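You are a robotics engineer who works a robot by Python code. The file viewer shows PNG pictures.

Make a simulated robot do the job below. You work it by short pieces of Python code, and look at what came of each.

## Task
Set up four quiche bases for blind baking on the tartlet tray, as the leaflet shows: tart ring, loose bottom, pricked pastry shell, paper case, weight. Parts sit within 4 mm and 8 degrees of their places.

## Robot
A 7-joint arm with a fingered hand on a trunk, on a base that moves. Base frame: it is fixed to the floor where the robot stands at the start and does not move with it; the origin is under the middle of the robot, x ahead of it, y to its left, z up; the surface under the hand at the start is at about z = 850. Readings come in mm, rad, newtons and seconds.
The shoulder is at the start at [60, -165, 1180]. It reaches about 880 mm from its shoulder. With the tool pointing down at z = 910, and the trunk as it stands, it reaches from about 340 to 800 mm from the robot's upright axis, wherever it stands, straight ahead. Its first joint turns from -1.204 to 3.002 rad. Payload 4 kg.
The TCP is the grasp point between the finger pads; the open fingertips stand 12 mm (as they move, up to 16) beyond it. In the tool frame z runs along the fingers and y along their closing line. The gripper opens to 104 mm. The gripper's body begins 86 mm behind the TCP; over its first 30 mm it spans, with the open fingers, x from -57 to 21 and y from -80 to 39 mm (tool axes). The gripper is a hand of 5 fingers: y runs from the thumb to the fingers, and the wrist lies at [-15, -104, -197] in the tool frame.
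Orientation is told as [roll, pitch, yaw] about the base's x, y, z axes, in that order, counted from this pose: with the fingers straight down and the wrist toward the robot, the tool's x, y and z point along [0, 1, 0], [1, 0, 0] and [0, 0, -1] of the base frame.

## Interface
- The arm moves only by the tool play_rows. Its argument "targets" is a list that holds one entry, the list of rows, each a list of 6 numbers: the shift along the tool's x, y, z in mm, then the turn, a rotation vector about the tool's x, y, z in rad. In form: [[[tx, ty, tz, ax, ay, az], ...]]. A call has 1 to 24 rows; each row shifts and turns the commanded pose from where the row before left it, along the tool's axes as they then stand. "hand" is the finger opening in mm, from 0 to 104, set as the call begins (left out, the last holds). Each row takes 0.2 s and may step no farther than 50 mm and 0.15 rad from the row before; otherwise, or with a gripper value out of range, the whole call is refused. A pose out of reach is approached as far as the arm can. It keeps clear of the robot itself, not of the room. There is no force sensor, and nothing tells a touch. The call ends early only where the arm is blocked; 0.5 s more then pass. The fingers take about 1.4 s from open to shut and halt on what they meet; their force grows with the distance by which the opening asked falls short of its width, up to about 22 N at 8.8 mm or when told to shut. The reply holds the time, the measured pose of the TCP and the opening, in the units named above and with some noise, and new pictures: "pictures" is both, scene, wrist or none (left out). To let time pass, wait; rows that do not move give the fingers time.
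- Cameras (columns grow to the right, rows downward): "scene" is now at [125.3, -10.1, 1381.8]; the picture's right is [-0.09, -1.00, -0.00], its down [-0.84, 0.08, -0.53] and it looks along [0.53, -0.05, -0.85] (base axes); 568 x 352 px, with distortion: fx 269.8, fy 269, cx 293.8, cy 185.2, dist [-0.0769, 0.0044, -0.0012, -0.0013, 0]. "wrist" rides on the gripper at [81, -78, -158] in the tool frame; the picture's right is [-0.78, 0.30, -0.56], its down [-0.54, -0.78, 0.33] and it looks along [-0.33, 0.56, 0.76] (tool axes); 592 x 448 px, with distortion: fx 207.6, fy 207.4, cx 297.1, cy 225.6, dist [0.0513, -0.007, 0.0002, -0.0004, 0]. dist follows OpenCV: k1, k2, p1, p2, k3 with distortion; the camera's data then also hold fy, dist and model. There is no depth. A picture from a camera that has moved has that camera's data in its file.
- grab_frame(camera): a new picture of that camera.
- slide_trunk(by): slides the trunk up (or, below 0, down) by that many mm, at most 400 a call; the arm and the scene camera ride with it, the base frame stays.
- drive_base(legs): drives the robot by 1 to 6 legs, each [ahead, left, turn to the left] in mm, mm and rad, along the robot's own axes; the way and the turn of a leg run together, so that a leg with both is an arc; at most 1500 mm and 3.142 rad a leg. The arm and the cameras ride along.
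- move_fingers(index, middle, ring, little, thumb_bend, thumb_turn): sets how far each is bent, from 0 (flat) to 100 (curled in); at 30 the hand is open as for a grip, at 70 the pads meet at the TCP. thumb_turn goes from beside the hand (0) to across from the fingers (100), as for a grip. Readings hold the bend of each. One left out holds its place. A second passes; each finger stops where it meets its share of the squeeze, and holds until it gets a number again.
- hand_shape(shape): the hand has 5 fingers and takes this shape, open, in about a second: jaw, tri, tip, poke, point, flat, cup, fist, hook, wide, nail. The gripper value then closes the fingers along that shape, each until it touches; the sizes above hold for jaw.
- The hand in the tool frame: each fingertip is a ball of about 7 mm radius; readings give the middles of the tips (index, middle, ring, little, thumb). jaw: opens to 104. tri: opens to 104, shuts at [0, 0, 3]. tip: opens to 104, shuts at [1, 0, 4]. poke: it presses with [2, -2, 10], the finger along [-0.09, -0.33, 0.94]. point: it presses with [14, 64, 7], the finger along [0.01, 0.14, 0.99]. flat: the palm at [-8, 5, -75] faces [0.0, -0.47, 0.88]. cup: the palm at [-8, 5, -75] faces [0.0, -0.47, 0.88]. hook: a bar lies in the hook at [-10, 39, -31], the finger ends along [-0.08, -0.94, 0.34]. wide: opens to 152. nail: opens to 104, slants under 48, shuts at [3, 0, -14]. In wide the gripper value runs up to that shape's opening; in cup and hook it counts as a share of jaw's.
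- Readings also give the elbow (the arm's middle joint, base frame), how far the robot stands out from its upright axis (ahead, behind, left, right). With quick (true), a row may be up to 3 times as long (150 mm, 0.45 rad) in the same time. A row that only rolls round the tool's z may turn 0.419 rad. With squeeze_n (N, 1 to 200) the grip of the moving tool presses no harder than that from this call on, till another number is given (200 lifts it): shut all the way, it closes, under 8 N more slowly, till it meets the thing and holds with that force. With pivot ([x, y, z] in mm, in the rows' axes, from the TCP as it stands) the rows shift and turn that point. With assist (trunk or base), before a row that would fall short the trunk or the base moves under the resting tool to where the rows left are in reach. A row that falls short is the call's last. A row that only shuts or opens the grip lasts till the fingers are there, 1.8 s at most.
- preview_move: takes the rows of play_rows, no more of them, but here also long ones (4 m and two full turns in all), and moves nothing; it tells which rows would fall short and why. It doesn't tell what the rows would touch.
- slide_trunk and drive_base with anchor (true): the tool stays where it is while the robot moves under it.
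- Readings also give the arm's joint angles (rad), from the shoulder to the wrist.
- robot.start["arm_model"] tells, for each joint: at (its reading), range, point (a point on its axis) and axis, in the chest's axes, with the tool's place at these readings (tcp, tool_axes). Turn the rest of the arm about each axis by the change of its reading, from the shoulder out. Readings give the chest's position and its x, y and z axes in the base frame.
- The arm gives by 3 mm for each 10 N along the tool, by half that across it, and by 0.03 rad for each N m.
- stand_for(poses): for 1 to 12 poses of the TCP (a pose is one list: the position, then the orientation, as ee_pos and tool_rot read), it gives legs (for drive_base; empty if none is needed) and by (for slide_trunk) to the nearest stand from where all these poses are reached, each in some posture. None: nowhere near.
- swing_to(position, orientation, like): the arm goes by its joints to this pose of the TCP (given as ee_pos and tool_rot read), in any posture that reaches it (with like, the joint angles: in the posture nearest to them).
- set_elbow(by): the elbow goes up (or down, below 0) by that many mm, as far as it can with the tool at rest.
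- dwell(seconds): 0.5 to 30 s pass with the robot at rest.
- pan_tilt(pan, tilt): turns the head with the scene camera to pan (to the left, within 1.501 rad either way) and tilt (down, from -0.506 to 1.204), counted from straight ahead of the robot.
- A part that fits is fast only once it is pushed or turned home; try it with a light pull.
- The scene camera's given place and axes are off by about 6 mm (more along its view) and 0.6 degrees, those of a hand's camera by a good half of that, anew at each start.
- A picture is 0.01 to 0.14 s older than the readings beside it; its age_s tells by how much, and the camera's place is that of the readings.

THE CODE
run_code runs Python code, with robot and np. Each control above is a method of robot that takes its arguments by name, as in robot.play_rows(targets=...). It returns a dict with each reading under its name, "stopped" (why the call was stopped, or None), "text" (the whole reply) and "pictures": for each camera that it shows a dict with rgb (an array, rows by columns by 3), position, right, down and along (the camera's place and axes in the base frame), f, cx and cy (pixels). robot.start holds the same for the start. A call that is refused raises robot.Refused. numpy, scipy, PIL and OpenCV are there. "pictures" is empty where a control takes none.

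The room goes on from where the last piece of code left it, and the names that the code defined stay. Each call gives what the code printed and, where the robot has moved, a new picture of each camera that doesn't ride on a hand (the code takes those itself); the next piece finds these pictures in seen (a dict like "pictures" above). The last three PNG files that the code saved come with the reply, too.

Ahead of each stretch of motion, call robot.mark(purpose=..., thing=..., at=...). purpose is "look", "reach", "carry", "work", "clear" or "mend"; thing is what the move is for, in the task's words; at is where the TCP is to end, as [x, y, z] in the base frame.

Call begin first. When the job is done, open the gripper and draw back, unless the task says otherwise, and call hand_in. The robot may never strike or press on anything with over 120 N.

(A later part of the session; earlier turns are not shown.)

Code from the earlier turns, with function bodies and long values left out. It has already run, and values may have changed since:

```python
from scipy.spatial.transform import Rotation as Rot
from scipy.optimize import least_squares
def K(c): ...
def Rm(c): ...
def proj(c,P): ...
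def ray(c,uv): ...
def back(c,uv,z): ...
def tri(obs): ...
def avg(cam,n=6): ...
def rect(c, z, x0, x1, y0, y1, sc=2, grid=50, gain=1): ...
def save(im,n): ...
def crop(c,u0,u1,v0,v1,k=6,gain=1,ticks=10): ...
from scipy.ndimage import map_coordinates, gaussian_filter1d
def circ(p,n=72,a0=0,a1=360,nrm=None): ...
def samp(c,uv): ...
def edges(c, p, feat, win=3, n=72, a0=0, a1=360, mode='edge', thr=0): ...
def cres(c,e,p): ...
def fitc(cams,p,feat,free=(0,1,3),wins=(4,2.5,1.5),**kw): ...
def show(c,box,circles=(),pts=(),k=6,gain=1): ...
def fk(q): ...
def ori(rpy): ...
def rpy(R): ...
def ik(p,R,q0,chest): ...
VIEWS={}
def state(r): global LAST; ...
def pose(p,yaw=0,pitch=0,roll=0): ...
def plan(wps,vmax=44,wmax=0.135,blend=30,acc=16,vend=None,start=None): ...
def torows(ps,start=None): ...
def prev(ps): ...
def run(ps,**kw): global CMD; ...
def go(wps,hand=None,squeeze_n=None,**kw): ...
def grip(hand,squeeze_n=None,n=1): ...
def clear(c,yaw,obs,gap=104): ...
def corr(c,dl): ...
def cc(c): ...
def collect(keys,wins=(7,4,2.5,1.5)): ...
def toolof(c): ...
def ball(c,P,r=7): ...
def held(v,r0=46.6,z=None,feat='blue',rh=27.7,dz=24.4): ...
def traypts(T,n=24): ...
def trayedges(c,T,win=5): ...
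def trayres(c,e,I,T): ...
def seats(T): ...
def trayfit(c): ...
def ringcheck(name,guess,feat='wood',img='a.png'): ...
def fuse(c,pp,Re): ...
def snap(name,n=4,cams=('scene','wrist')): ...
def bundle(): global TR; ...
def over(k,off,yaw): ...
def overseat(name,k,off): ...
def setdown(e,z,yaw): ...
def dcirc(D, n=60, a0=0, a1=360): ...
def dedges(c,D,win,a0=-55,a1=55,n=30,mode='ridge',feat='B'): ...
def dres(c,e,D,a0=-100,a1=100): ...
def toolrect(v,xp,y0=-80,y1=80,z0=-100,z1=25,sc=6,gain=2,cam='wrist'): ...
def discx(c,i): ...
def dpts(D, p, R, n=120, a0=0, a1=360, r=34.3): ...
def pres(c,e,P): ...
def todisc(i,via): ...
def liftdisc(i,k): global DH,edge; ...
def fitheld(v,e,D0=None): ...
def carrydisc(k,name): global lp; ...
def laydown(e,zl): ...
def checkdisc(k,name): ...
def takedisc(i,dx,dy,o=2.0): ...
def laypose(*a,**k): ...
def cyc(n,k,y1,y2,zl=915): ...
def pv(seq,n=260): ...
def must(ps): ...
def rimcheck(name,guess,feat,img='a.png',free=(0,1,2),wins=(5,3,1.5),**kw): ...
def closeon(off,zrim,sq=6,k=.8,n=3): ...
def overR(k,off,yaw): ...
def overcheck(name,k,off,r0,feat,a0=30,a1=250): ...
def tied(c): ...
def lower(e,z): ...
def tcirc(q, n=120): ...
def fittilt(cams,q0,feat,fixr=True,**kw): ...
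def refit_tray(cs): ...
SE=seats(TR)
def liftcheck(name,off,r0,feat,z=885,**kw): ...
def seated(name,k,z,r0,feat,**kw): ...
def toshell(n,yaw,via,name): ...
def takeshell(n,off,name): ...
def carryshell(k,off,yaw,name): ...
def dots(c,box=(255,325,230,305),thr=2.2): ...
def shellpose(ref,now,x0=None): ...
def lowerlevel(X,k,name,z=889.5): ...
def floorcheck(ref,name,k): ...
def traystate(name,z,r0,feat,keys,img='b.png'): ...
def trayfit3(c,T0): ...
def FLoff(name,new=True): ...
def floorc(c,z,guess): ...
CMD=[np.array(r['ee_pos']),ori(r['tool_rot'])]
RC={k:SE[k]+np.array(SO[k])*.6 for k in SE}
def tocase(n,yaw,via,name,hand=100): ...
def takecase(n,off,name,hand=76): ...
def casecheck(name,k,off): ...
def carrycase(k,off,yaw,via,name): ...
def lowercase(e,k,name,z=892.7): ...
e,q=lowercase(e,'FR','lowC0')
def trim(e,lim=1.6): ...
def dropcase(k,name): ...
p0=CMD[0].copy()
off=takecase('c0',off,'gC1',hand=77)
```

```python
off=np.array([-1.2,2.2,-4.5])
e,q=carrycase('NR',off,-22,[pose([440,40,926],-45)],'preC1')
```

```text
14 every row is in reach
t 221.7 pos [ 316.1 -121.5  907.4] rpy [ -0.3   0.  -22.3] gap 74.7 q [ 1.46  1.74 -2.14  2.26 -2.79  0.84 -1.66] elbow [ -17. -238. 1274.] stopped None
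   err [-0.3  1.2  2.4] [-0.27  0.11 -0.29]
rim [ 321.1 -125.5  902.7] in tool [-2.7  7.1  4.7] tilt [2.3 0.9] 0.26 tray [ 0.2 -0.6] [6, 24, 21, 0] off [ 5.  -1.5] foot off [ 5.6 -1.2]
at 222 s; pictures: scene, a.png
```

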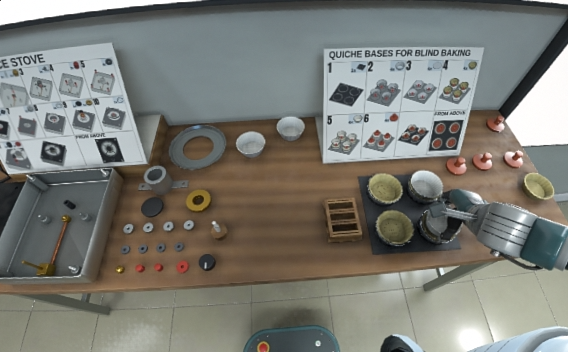

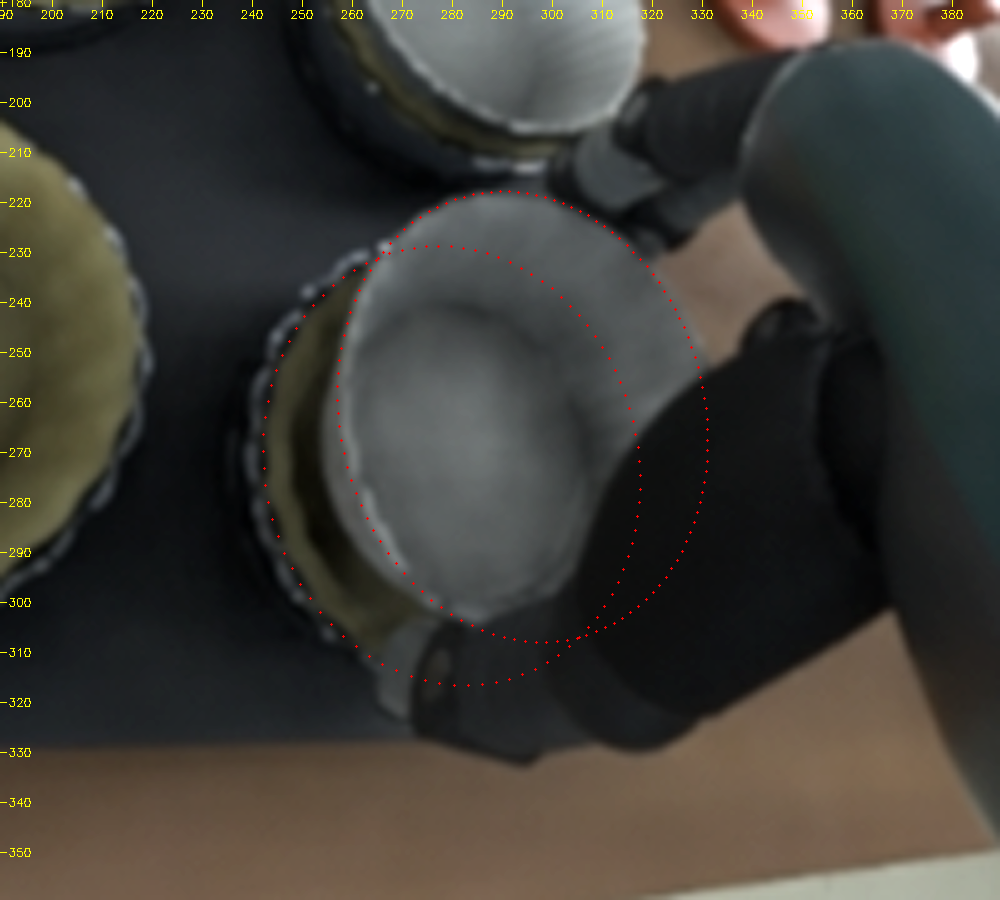

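```python
def casefit(v,off,k,img='a.png'):
    p,R,c=held(v);sh,n=trayfit(c);yaw=np.degrees(rpy(R)[2]);q=np.r_[p+R@off,42.7,0,0]
    def pts(q,a0,a1,n,r):
        t=np.radians(np.linspace(a0,a1,n)+yaw);Q=Rot.from_rotvec([q[5],-q[4],0]).as_matrix();return q[:3]+(np.c_[np.cos(t),np.sin(t),0*t]*r)@Q.T
    for win in (4,2.5,2):
        EE=[]
        for a0,a1,r_,mode in [(-42,50,42.7,'edge'),(75,160,42.0,'ridge')]:
            uv=proj(c,pts(q,a0,a1,30,r_));t=proj(c,pts(q,a0+.5,a1+.5,30,r_))-uv;nr=np.stack([t[:,1],-t[:,0]],1);nr/=np.linalg.norm(nr,axis=1,keepdims=True)
            nr*=np.sign(((uv-proj(c,q[:3]))*nr).sum(1))[:,None];s=np.arange(-win-2,win+2.01,.1);f=samp(c,uv[:,None]+s[None,:,None]*nr[:,None])[...,2]
            g=(-gaussian_filter1d(f,5,axis=1,order=1) if mode=='edge' else -gaussian_filter1d(f,9,axis=1,order=2))[:,20:-20];i=g.argmax(1);ok=(i>0)&(i<g.shape[1]-1)
            EE.append(((uv+s[20:-20][i][:,None]*nr)[ok],r_))
        def f(x):
            qq=np.r_[x[:3],42.7,x[3:]];return np.r_[np.concatenate([pres(c,e,pts(qq,-90,270,300,r_)) for e,r_ in EE]),((R.T@(x[:3]-p))[2]-off[2])/2]
        r=least_squares(f,np.r_[q[:3],q[4:]],loss='cauchy',f_scale=.5);q=np.r_[r.x[:3],42.7,r.x[3:]]
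    Q=Rot.from_rotvec([q[5],-q[4],0]).as_matrix();bot=q[:3]+Q@[0,0,-31];e=(q[:2]+bot[:2])/2-sh-RC[k]
    print('rim',q[:3].round(1),'in tool',(R.T@(q[:3]-p)).round(1),'tilt',np.degrees(q[4:]).round(1),np.median(abs(r.fun)).round(2),'tray',sh.round(1),n,'off',e.round(1),'foot off',(bot[:2]-sh-RC[k]).round(1))
    g_=min(2.2,170/np.percentile(c['rgb'][220:310,255:330],90))
    save(show(c,(220,360,200,330),[tcirc(q)],[e_ for e_,_ in EE],k=6,gain=max(g_,1)),img);return e,q
casefit(VIEWS['lowC0'],np.array([-1,2,-6.]),'FR','b.png')
e,q=casefit(VIEWS['preC1'],off,'NR')
```

```text
rim [ 433.  -126.4  899. ] in tool [-1.7  2.  -5.9] tilt [-0.3 -0.1] 0.19 tray [ 0.6 -1.2] [11, 11, 0, 3] off [2.2 1. ] foot off [2.1 1. ]
rim [ 317.2 -122.2  912.4] in tool [-1.1  2.2 -5. ] tilt [-2.1  0.2] 0.23 tray [ 0.2 -0.6] [6, 24, 21, 0] off [-0.1  1.6] foot off [-0.7  1.7]
at 222 s; pictures: b.png, a.png
```

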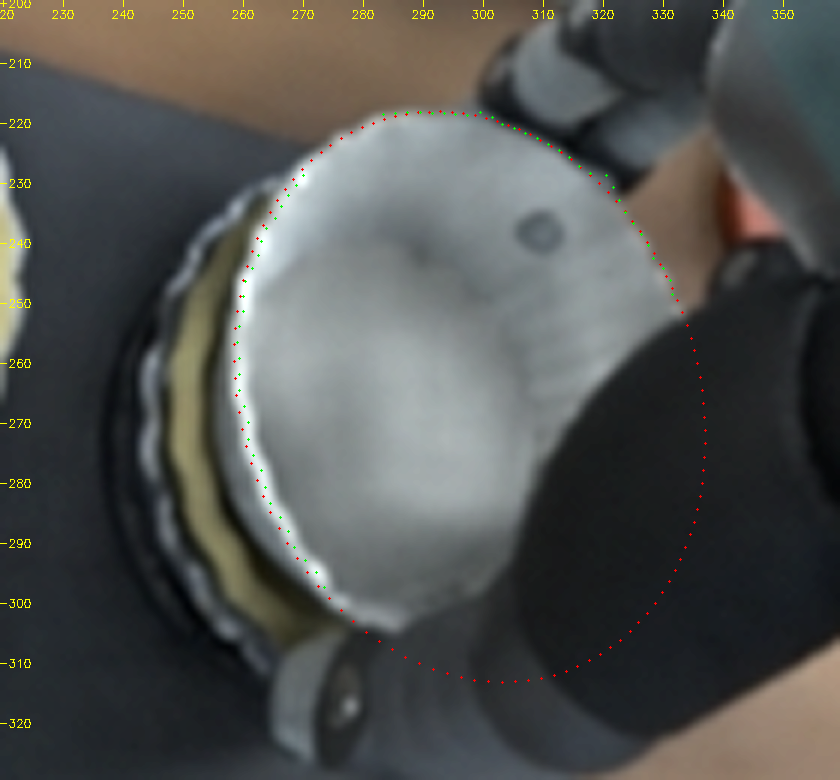

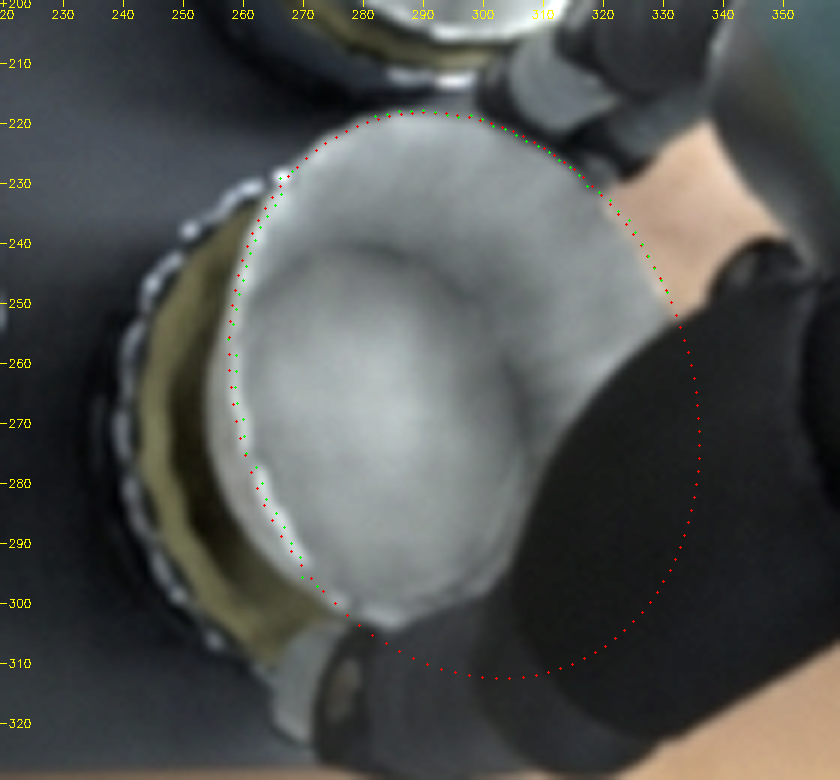

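```python
def casecheck(name,k,off): return casefit(snap(name,3),off,k)
def dropcase(k,name,hand=96):
    robot.mark(purpose='clear',thing='paper case',at=[CMD[0][0],CMD[0][1],915])
    grip(hand);v=snap(name,3);p,R,c=held(v);e,q=casefit(v,R.T@(np.r_[RC[k],885.8]-p),k,'b.png');print('vs seat',(e+RC[k]-SE[k]).round(1))
e,q=lowercase(e*.5,'NR','lowC1')
assert np.linalg.norm(e)<3
dropcase('NR','relC1')
```

```text
t 222.6 pos [ 314.5 -123.2  894.7] rpy [ -0.1  -0.1 -22.3] gap 74.7 q [ 1.44  1.72 -2.17  2.23 -2.85  0.82 -1.6 ] elbow [ -14. -240. 1270.] stopped None
   err [-2.   0.2  3. ] [-0.13 -0.01 -0.29]
rim [ 317.1 -123.8  898.7] in tool [-1.2  2.5 -4.4] tilt [-1.4  1. ] 0.21 tray [ 1.1 -1.1] [5, 23, 22, 0] off [-0.9  0.7] foot off [-1.2  1. ]
t 223.9 pos [ 313.4 -124.6  894.1] rpy [ -0.1   0.1 -22.3] gap 97.8 q [ 1.44  1.72 -2.17  2.23 -2.85  0.82 -1.6 ] elbow [  -8. -238. 1274.] stopped None
   err [-3.1 -1.2  2.4] [-0.08  0.1  -0.29]
   tips [[9.8, 55.3, 3.9], [-9.4, 56.8, 4.0], [-25.2, -7.0, -56.3], [-35.3, -8.1, -62.1], [0.3, -56.2, 3.2]] bend [33.0, 31.0, 95.0, 96.0, 32.0, 98.0]
rim [ 317.8 -125.5  885.8] in tool [-0.9  3.8  7.7] tilt [ 0.5 -0.3] 0.19 tray [ 1.  -2.3] [5, 23, 19, 2] off [ 0.4 -0.2] foot off [ 0.5 -0.2]
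vs seat [-0.4 -1.2]
at 224 s; pictures: scene, a.png, b.png
```

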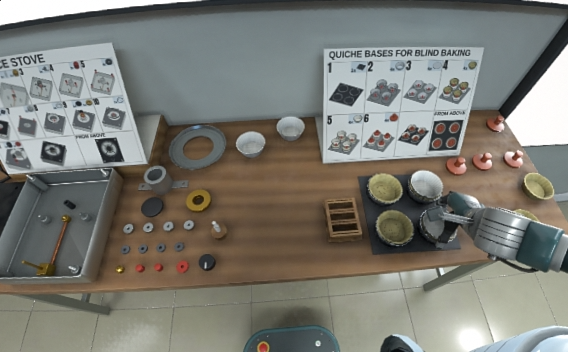

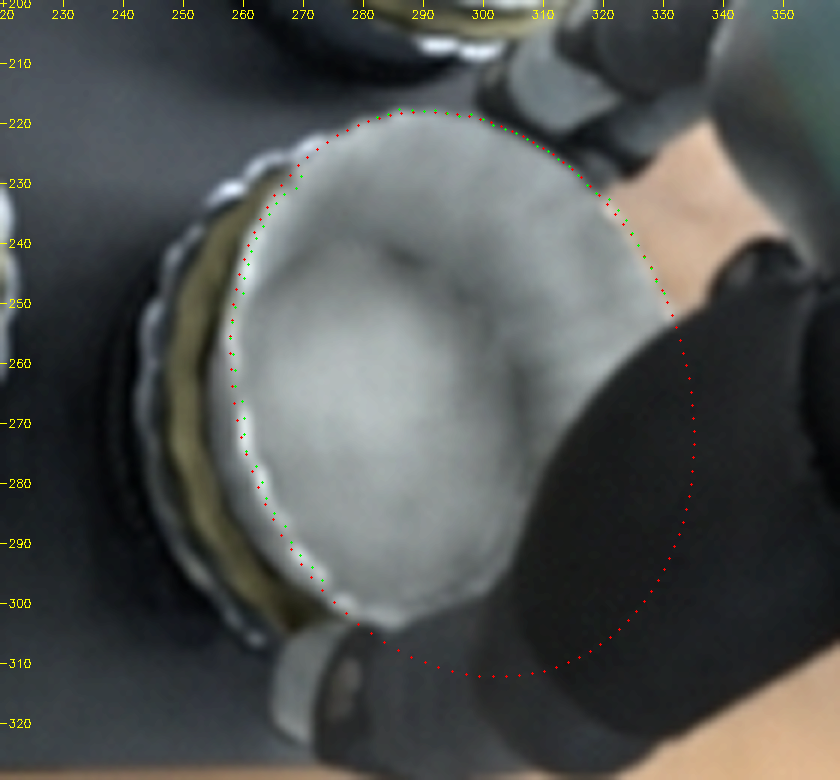

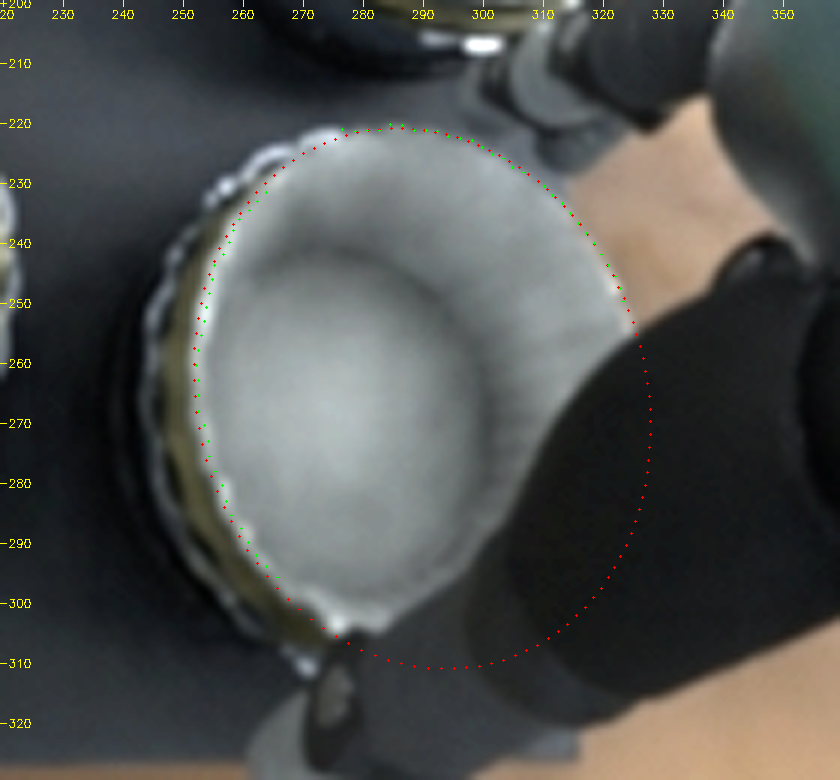

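```python
p0=CMD[0].copy()
off=tocase('c2',-5,[pose([p0[0]+2,p0[1]+4,918],-22),pose([420,110,924],-15),pose([590,315,922],-5)],'atC2',hand=102)
off=takecase('c2',off,'gC2',hand=76)
```

```text
18 every row is in reach
t 227.9 pos [617.1 339.7 873.1] rpy [-0.1 -0.2 -5.3] gap 99.0 q [ 1.33  0.11 -1.87  1.14 -2.38  1.03 -1.63] elbow [ 352.   82. 1194.] stopped None
   err [1.2 1.9 1.1] [-0.13 -0.16 -0.27]
rim [615.7 338.1 876.6  42.7] 0.19 in tool [-2.2 -1.  -3.9]
t 229.8 pos [613.8 337.6 871.6] rpy [-0.1 -0.3 -5.3] gap 79.8 q [ 1.33  0.12 -1.87  1.16 -2.39  1.04 -1.62] elbow [ 353.   80. 1196.] stopped None
   err [0.2 1.6 0.4] [-0.14 -0.28 -0.27]
rim [617.6 336.  874.4  42.7] 0.2 in tool [-2.5  4.4 -2.7]
[[9.1, 43.7, 4.3], [-9.0, 42.5, 4.8], [-25.2, -6.6, -63.8], [-36.2, -7.1, -68.9], [0.3, -45.2, 4.3]] [np.float64(41.0), np.float64(38.7), np.float64(49.7)]
at 230 s; pictures: scene, a.png, b.png
```

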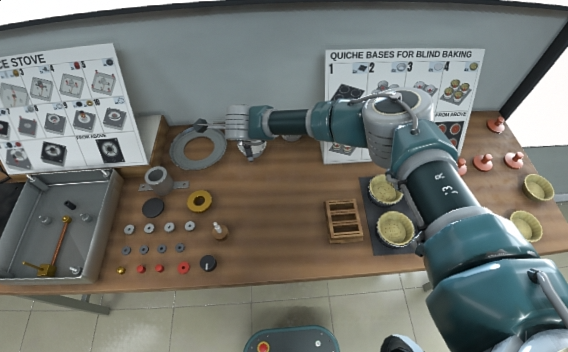

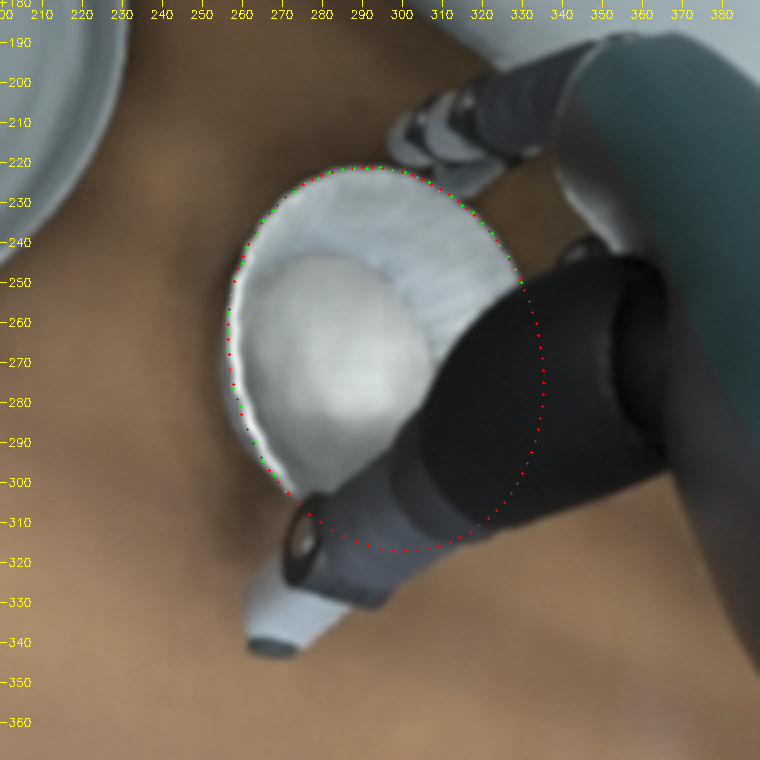

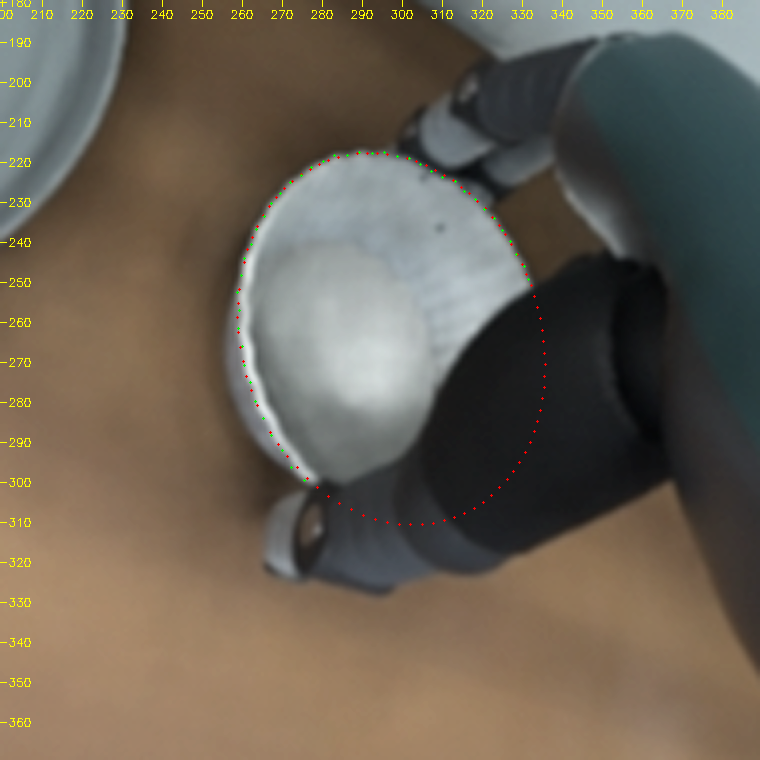

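```python
off=np.array([-1.2,2.4,-5.])
e,q=carrycase('NL',off,-8,[pose([430,130,926],-6)],'preC2')
```

```text
19 would fall short: row 18 (row 18: joint 5 at its end (1 is at the shoulder); short by 14.0 mm and 0.0 rad; another posture of the arm reaches the last pose; with assist the robot looks for a place from which the rows are
Traceback (most recent call last):
  File "code98", line 3, in <module>
    e,q=carrycase('NL',off,-8,[pose([430,130,926],-6)],'preC2')
        ~~~~~~~~~^^^^^^^^^^^^^^^^^^^^^^^^^^^^^^^^^^^^^^^^^^^^^^
  File "code90", line 10, in carrycase
    ps=plan([pose([p0[0],p0[1],922],y0)]+via+[pose([sx,sy+12,925],yaw),pose([sx,sy,905],yaw)],blend=18,vmax=38,acc=6,vend=8);must(ps)
                                                                                                                             ~~~~^^^^
  File "code54", line 3, in must
    t=robot.preview_move(targets=[torows(ps[:24])])['text'].split('\n')[0];print(len(ps),t[:220]);assert t.startswith('every row')
                                                                                                         ~~~~~~~~~~~~^^^^^^^^^^^^^
AssertionError
at 230 s; pictures: scene
```

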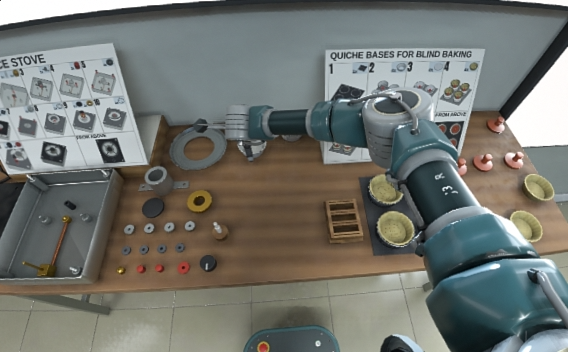

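```python
p0=CMD[0].copy()
for yaw in (-60,-45,-30,5,20,35):
    sx,sy=overR('NL',off,yaw)+[1.5,-1.5]
    ps=plan([pose([p0[0],p0[1],922],-5),pose([430,130,926],(yaw-5)/2),pose([sx,sy+12,925],yaw),pose([sx,sy,905],yaw)],blend=18,vmax=38,acc=6,vend=8)
    print(yaw,end=' ');pv(ps+[pose([sx,sy,891],yaw),pose([sx,sy,920],yaw)],110)
```

```text
-60 every row is in reach
-45 every row is in reach
-30 would fall short: row 20 (row 20: joint 3, 5 at its end (1 is at the shoulder); short by 9.0 mm and 0.017 rad;
5 would fall short: row 20 (row 20: joint 3, 5 at its end (1 is at the shoulder); short by 9.0 mm and 0.017 rad;
20 every row is in reach
35 every row is in reach
at 230 s; pictures: scene
```

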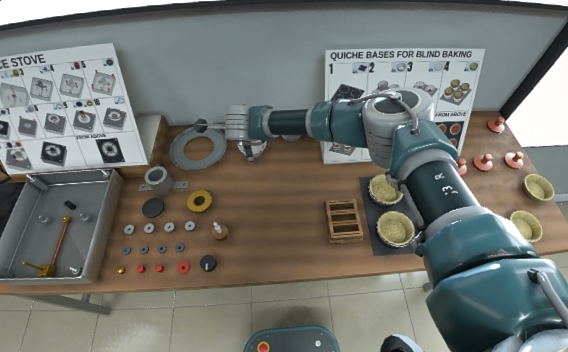

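```python
e,q=carrycase('NL',off,-48,[pose([430,130,926],-27)],'preC2')
```

```text
19 every row is in reach
t 234.0 pos [321.   -9.3 908.6] rpy [ -0.2  -0.3 -48. ] gap 74.3 q [ 1.31  1.23 -2.04  2.4  -2.73  1.58 -0.88] elbow [ 150. -215. 1240.] stopped None
   err [-1.5 -0.2  3.6] [-0.33 -0.06 -0.01]
rim [320.  -10.6 913.2] in tool [-2.4  1.5 -5. ] tilt [-0.1  3.1] 0.2 tray [ 0.5 -1.1] [9, 24, 4, 0] off [-2.4  1.5] foot off [-2.4  2.4]
at 234 s; pictures: scene, a.png
```

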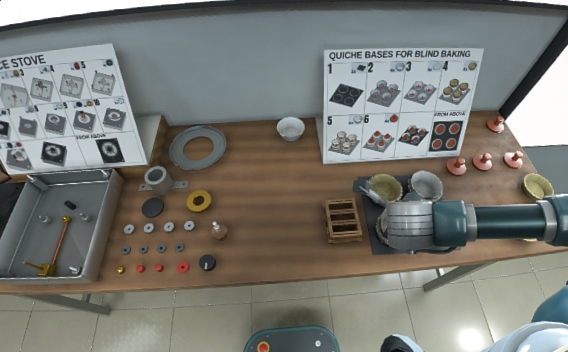

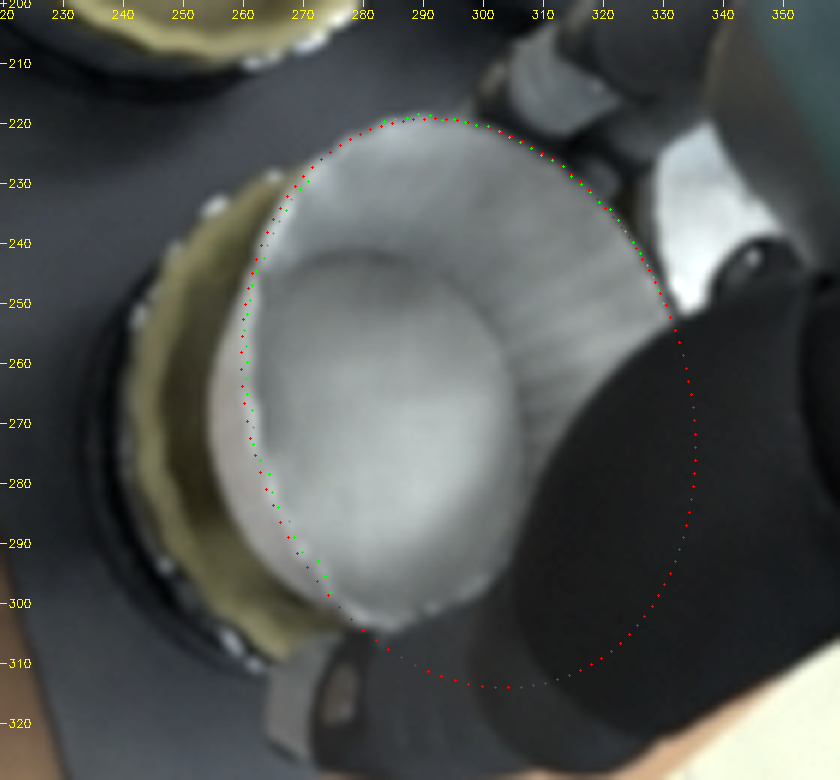

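```python
e,q=lowercase(e*.55,'NL','lowC2',z=892.2)
assert np.linalg.norm(e)<3 and np.abs(q[4:]).max()<.12
dropcase('NL','relC2')
```

```text
t 234.9 pos [322.5  -8.4 893.4] rpy [ -0.3  -0.5 -47.9] gap 74.1 q [ 1.28  1.21 -2.05  2.36 -2.76  1.56 -0.86] elbow [ 156. -210. 1232.] stopped None
   err [-1.1  1.4  2.2] [-0.53 -0.09  0.1 ]
rim [321.  -10.6 898.2] in tool [-2.2  1.1 -4.9] tilt [-1517.6  3068.8] 0.17 tray [ 0.8 -1.8] [9, 24, 4, 0] off [-1.1  0.6] foot off [-0.7 -0.3]
Traceback (most recent call last):
  File "code101", line 3, in <module>
    assert np.linalg.norm(e)<3 and np.abs(q[4:]).max()<.12
           ^^^^^^^^^^^^^^^^^^^^^^^^^^^^^^^^^^^^^^^^^^^^^^^
AssertionError
at 235 s; pictures: scene, a.png
```

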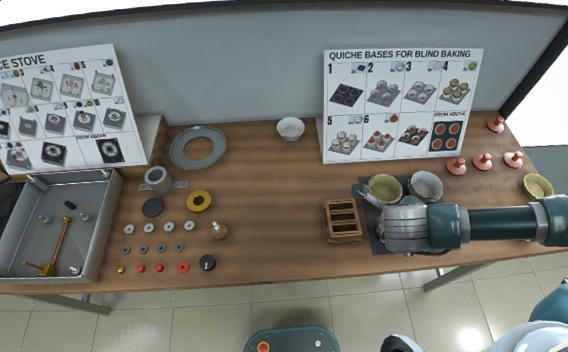

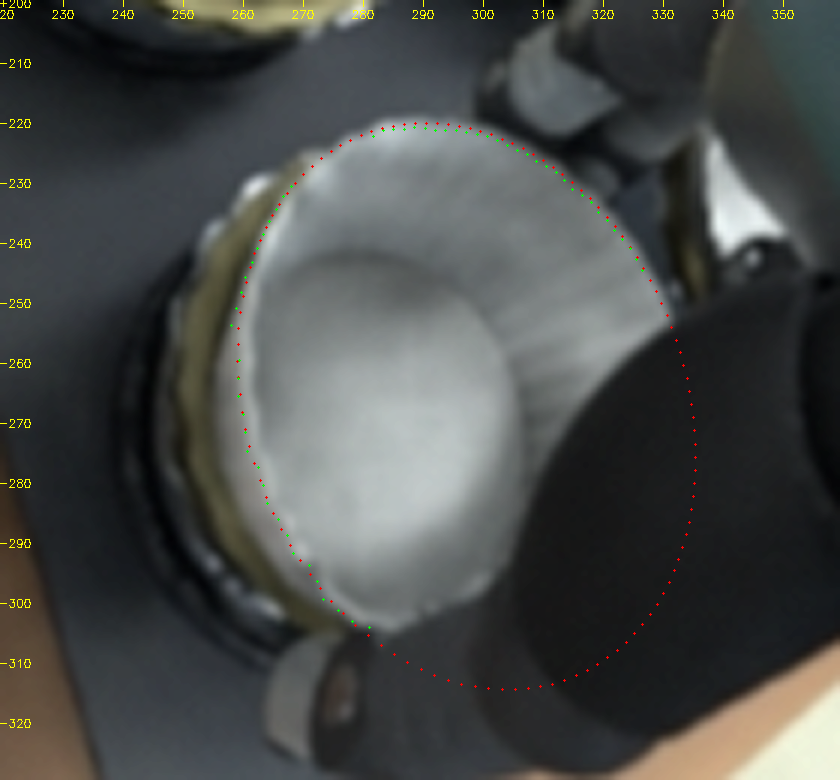

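```python
def casefit(v,off,k,img='a.png'):
    p,R,c=held(v);sh,n=trayfit(c);yaw=np.degrees(rpy(R)[2]);q=np.r_[p+R@off,42.7,0,0]
    def pts(q,a0,a1,n,r):
        t=np.radians(np.linspace(a0,a1,n)+yaw);Q=Rot.from_rotvec([q[5],-q[4],0]).as_matrix();return q[:3]+(np.c_[np.cos(t),np.sin(t),0*t]*r)@Q.T
    for win in (4,2.5,2):
        EE=[]
        for a0,a1,r_,mode in [(-42,50,42.7,'edge'),(75,160,42.0,'ridge')]:
            uv=proj(c,pts(q,a0,a1,30,r_));t=proj(c,pts(q,a0+.5,a1+.5,30,r_))-uv;nr=np.stack([t[:,1],-t[:,0]],1);nr/=np.linalg.norm(nr,axis=1,keepdims=True)
            nr*=np.sign(((uv-proj(c,q[:3]))*nr).sum(1))[:,None];s=np.arange(-win-2,win+2.01,.1);f=samp(c,uv[:,None]+s[None,:,None]*nr[:,None])[...,2]
            g=(-gaussian_filter1d(f,5,axis=1,order=1) if mode=='edge' else -gaussian_filter1d(f,9,axis=1,order=2))[:,20:-20];i=g.argmax(1);ok=(i>0)&(i<g.shape[1]-1)
            EE.append(((uv+s[20:-20][i][:,None]*nr)[ok],r_))
        q0=q.copy()
        def f(x):
            qq=q0+np.r_[x[:3],0,x[3:]/40];return np.r_[np.concatenate([pres(c,e,pts(qq,-90,270,300,r_)) for e,r_ in EE]),((R.T@(qq[:3]-p))[2]-off[2])/2]
        r=least_squares(f,np.zeros(5),loss='cauchy',f_scale=.5,bounds=(-12,12));q=q0+np.r_[r.x[:3],0,r.x[3:]/40]
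    Q=Rot.from_rotvec([q[5],-q[4],0]).as_matrix();bot=q[:3]+Q@[0,0,-31];e=(q[:2]+bot[:2])/2-sh-RC[k]
    print('rim',q[:3].round(1),'in tool',(R.T@(q[:3]-p)).round(1),'tilt',np.degrees(q[4:]).round(1),np.median(abs(r.fun)).round(2),'tray',sh.round(1),n,'off',e.round(1),'foot off',(bot[:2]-sh-RC[k]).round(1))
    g_=min(2.2,170/np.percentile(c['rgb'][220:310,255:330],90))
    save(show(c,(220,360,200,330),[tcirc(q)],[e_ for e_,_ in EE],k=5,gain=max(g_,1)),img);return e,q
casefit(VIEWS['lowC2'],off,'NL')
dropcase('NL','relC2')
```

```text
rim [321.  -11.  898.5] in tool [-2.5  1.4 -5.2] tilt [-0.7  2.6] 0.19 tray [ 0.8 -1.8] [9, 24, 4, 0] off [-1.7  1.7] foot off [-1.9  2.4]
t 236.7 pos [322.4  -8.8 893.2] rpy [ -0.1  -0.3 -48. ] gap 96.6 q [ 1.28  1.21 -2.05  2.36 -2.75  1.56 -0.86] elbow [ 152. -211. 1230.] stopped None
   err [-1.2  1.   2. ] [-0.33 -0.14 -0.01]
   tips [[8.3, 54.7, 3.8], [-8.4, 59.4, 3.0], [-24.3, -5.8, -56.1], [-35.8, -8.8, -62.7], [0.0, -57.0, 2.5]] bend [33.0, 30.0, 95.0, 96.0, 33.0, 98.0]
rim [325.   -9.7 885.5] in tool [1.5 2.7 7.6] tilt [-10.2  -8.2] 0.32 tray [ 0.9 -1.6] [9, 24, 4, 0] off [-0.4 -0. ] foot off [-3.2 -2.2]
vs seat [ 0.1 -0.9]
at 237 s; pictures: scene, a.png, b.png
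```

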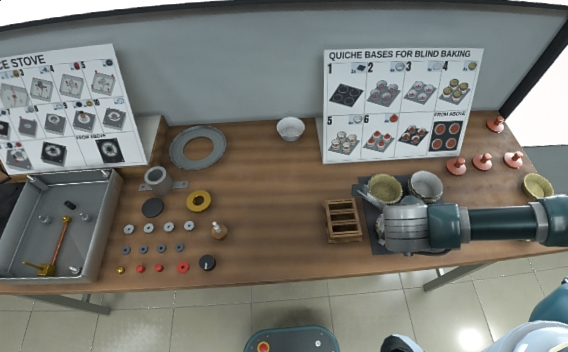

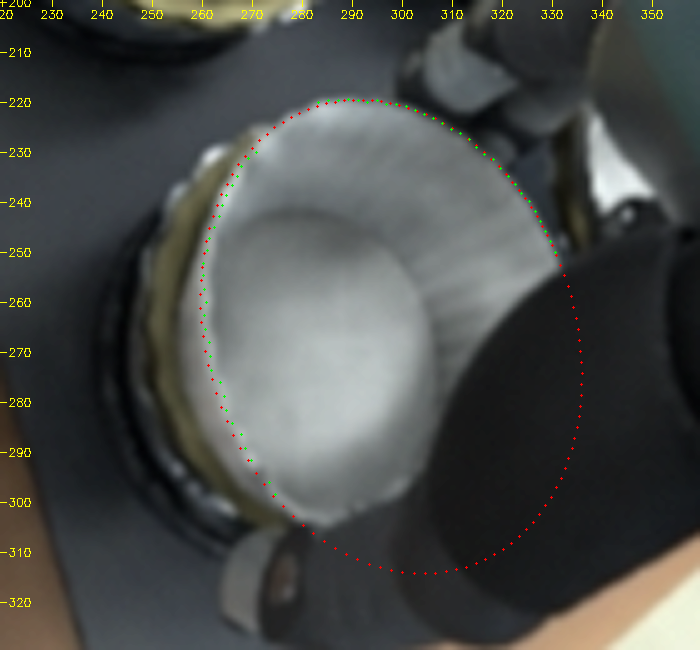

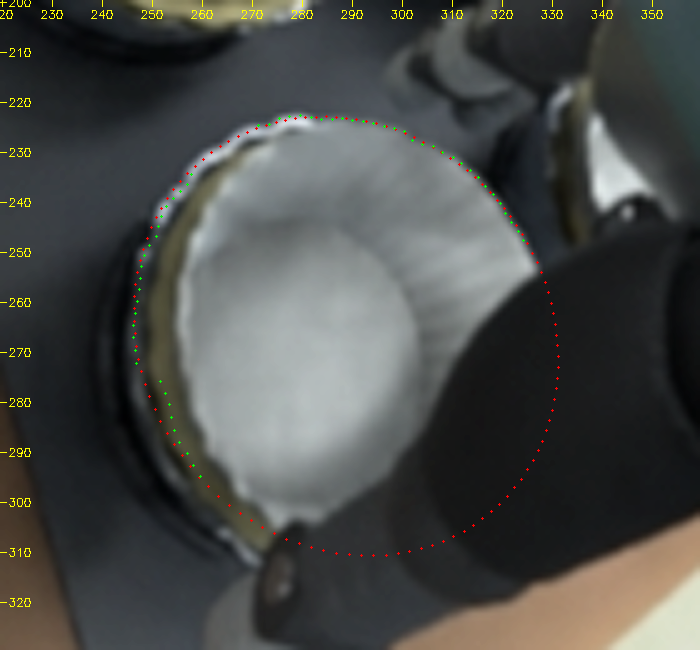

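```python
v=VIEWS['relC2'];p,R,c=held(v);o_=R.T@(np.r_[RC['NL'],885.8]-p)+[-4,0,0];e,q=casefit(v,o_,'NL','c.png');print('vs seat',(e+RC['NL']-SE['NL']).round(1))
assert np.abs(q[4:]).max()<.1
p0=CMD[0].copy()
off=tocase('c3',-38,[pose([p0[0]+2,p0[1]+4,918],-48),pose([440,170,922],-42),pose([560,245,922],-38),pose([650,228,918],-38)],'atC3',hand=98)
traystate('atC3',885.8,42.7,'B',['FR','NL','NR'])
```

```text
rim [320.4 -14.2 885.8] in tool [-4.9  3.   7.3] tilt [-0.1 -0.5] 0.17 tray [ 0.9 -1.6] [9, 24, 4, 0] off [-2.3 -2.5] foot off [-2.3 -2.6]
vs seat [-1.7 -3.4]
17 every row is in reach
t 240.5 pos [671.8 217.5 874.4] rpy [  0.1   0.2 -38.3] gap 98.2 q [ 1.31  0.14 -1.79  0.88 -2.3   1.21 -1.44] elbow [ 352.   73. 1187.] stopped None
   err [1.6 0.3 2.4] [ 0.15  0.1  -0.27]
rim [670.4 215.8 877.3  42.7] 0.1 in tool [-2.4  0.2 -2.7]
tray [375.325 -67.445  -0.034 848.274 112.945] [3, 24, 12, 0]
FR [-3.8 -0.5] 44.6 0.54 50
NL [-0.4 -2.5] 42.9 0.12 70
NR [1.  1.4] 46.4 0.55 42
at 241 s; pictures: scene, c.png, a.png, b.png
```

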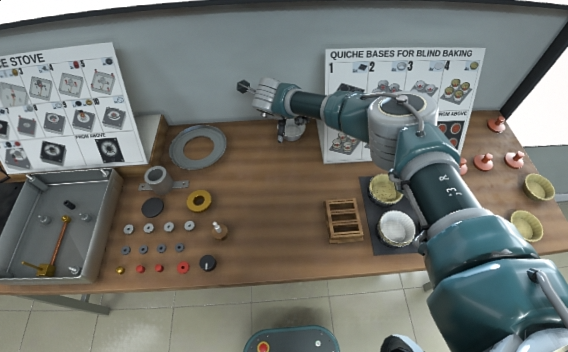

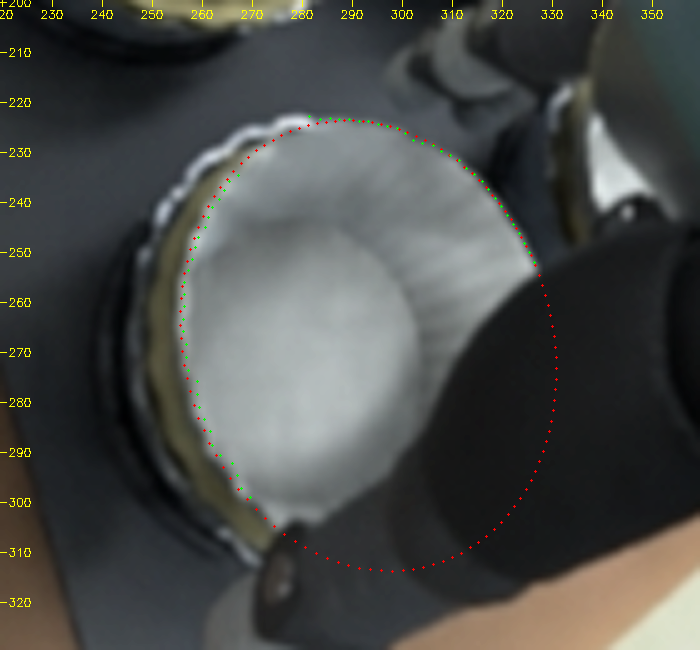

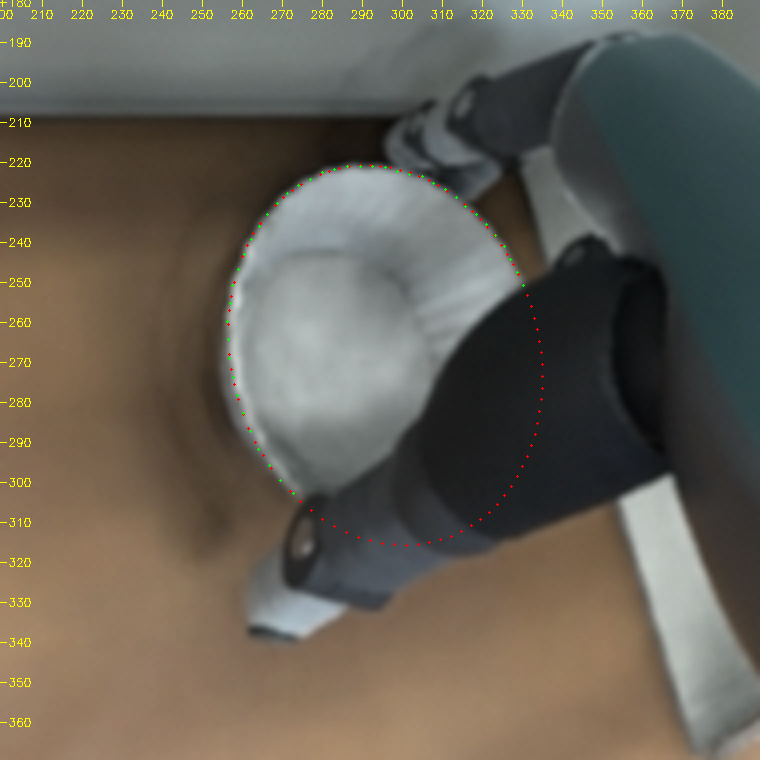

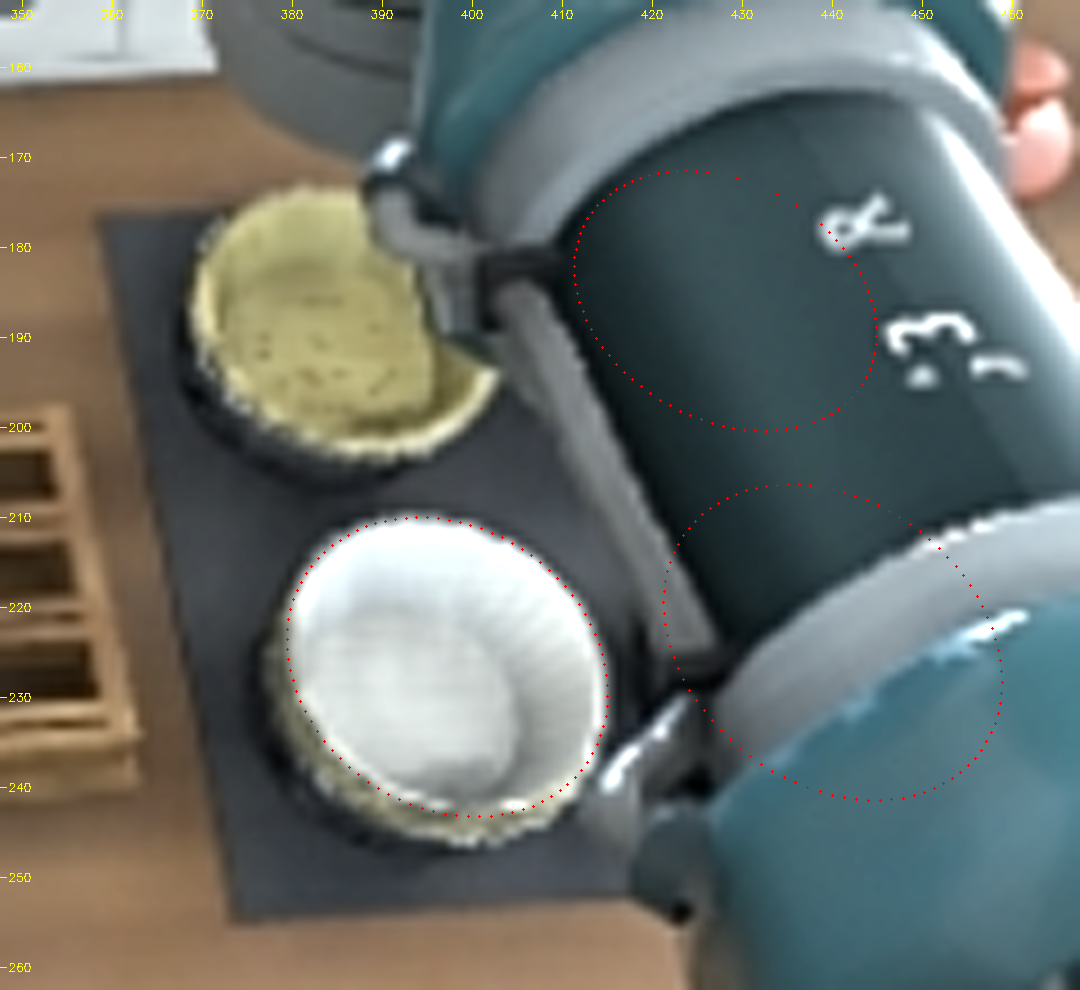

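```python
off=takecase('c3',off,'gC3',hand=76)
off=np.array([-1.2,2.4,-5.]);RC['FL']=SE['FL']+[-.4,-.3]
e,q=carrycase('FL',off,-40,[pose([570,245,926],-38),pose([470,150,926],-38)],'preC3')
```

```text
t 242.4 pos [668.4 216.3 873. ] rpy [  0.2   0.2 -38.3] gap 77.0 q [ 1.31  0.15 -1.8   0.9  -2.31  1.22 -1.43] elbow [ 350.   68. 1191.] stopped None
   err [ 0.5 -0.   2.6] [ 0.24  0.03 -0.27]
rim [670.  213.1 875.3  42.7] 0.26 in tool [-2.4  3.1 -2.6]
[[9.5, 43.7, 4.8], [-8.8, 41.9, 3.5], [-25.2, -6.7, -62.1], [-36.7, -7.9, -67.2], [-0.5, -45.8, 3.9]] [np.float64(42.3), np.float64(39.3), np.float64(49.0)]
17 every row is in reach
t 246.3 pos [433.1  -9.9 906.3] rpy [  0.1   0.  -39.9] gap 73.9 q [ 1.41  1.11 -1.98  2.09 -2.59  1.35 -1.15] elbow [ 188. -197. 1244.] stopped None
   err [-0.9  2.7  1.3] [ 0.04 -0.04  0.12]
rim [432.9 -12.2 911. ] in tool [-2.8  0.9 -4.9] tilt [0.  1.9] 0.15 tray [ 1.2 -1.1] [9, 20, 5, 0] off [-1.8  3. ] foot off [-1.8  3.5]
at 246 s; pictures: scene, b.png, a.png
```

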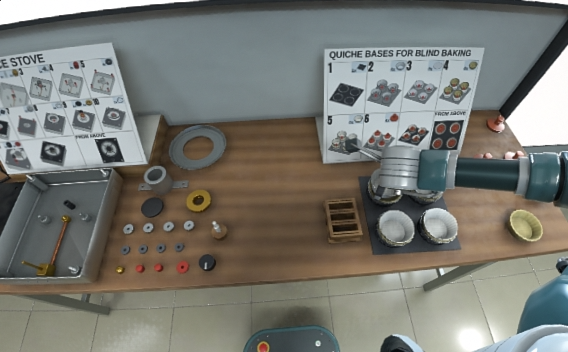

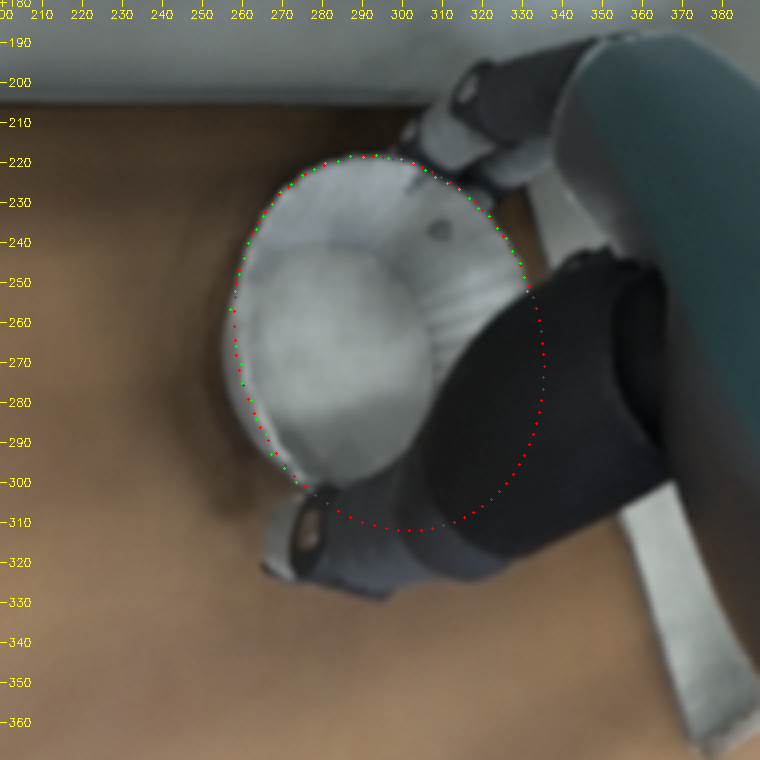

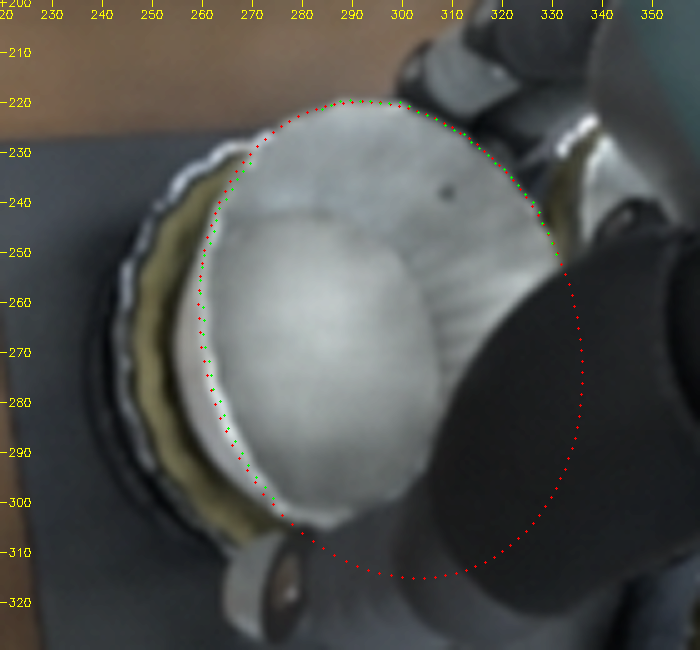

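```python
e,q=lowercase(e-[-.5,1.6],'FL','lowC3',z=892.4)
assert np.linalg.norm(e-[-.5,1.6])<2.8 and np.abs(q[4:]).max()<.12
dropcase('FL','relC3')
```

```text
t 247.4 pos [435.7 -12.3 894.2] rpy [  0.1  -0.3 -39.9] gap 72.9 q [ 1.38  1.1  -1.98  2.06 -2.61  1.33 -1.13] elbow [ 193. -193. 1240.] stopped None
   err [0.7 1.4 2.7] [-0.18 -0.3   0.12]
rim [435.2 -14.5 899.1] in tool [-2.5  0.8 -5.1] tilt [0.1 1.4] 0.2 tray [ 1.6 -1.1] [9, 19, 5, 0] off [0.1 0.5] foot off [0.1 0.9]
t 248.7 pos [434.4 -13.  893.1] rpy [ -0.2  -0.1 -39.8] gap 95.3 q [ 1.38  1.1  -1.98  2.06 -2.61  1.33 -1.13] elbow [ 193. -193. 1240.] stopped None
   err [-0.6  0.7  1.6] [-0.17  0.07  0.18]
   tips [[7.6, 55.3, 4.0], [-8.7, 58.1, 4.3], [-24.4, -7.6, -55.0], [-35.8, -8.6, -62.1], [0.4, -55.8, 1.8]] bend [33.0, 32.0, 95.0, 96.0, 35.0, 98.0]
rim [439.7 -18.7 872.9] in tool [-1.4  7.9 19.5] tilt [ -4.3 -18.9] 0.21 tray [ 0.5 -1.9] [10, 19, 6, 0] off [ 4.5 -8.2] foot off [  3.4 -13.2]
vs seat [ 4.1 -8.5]
at 249 s; pictures: scene, a.png, b.png
```

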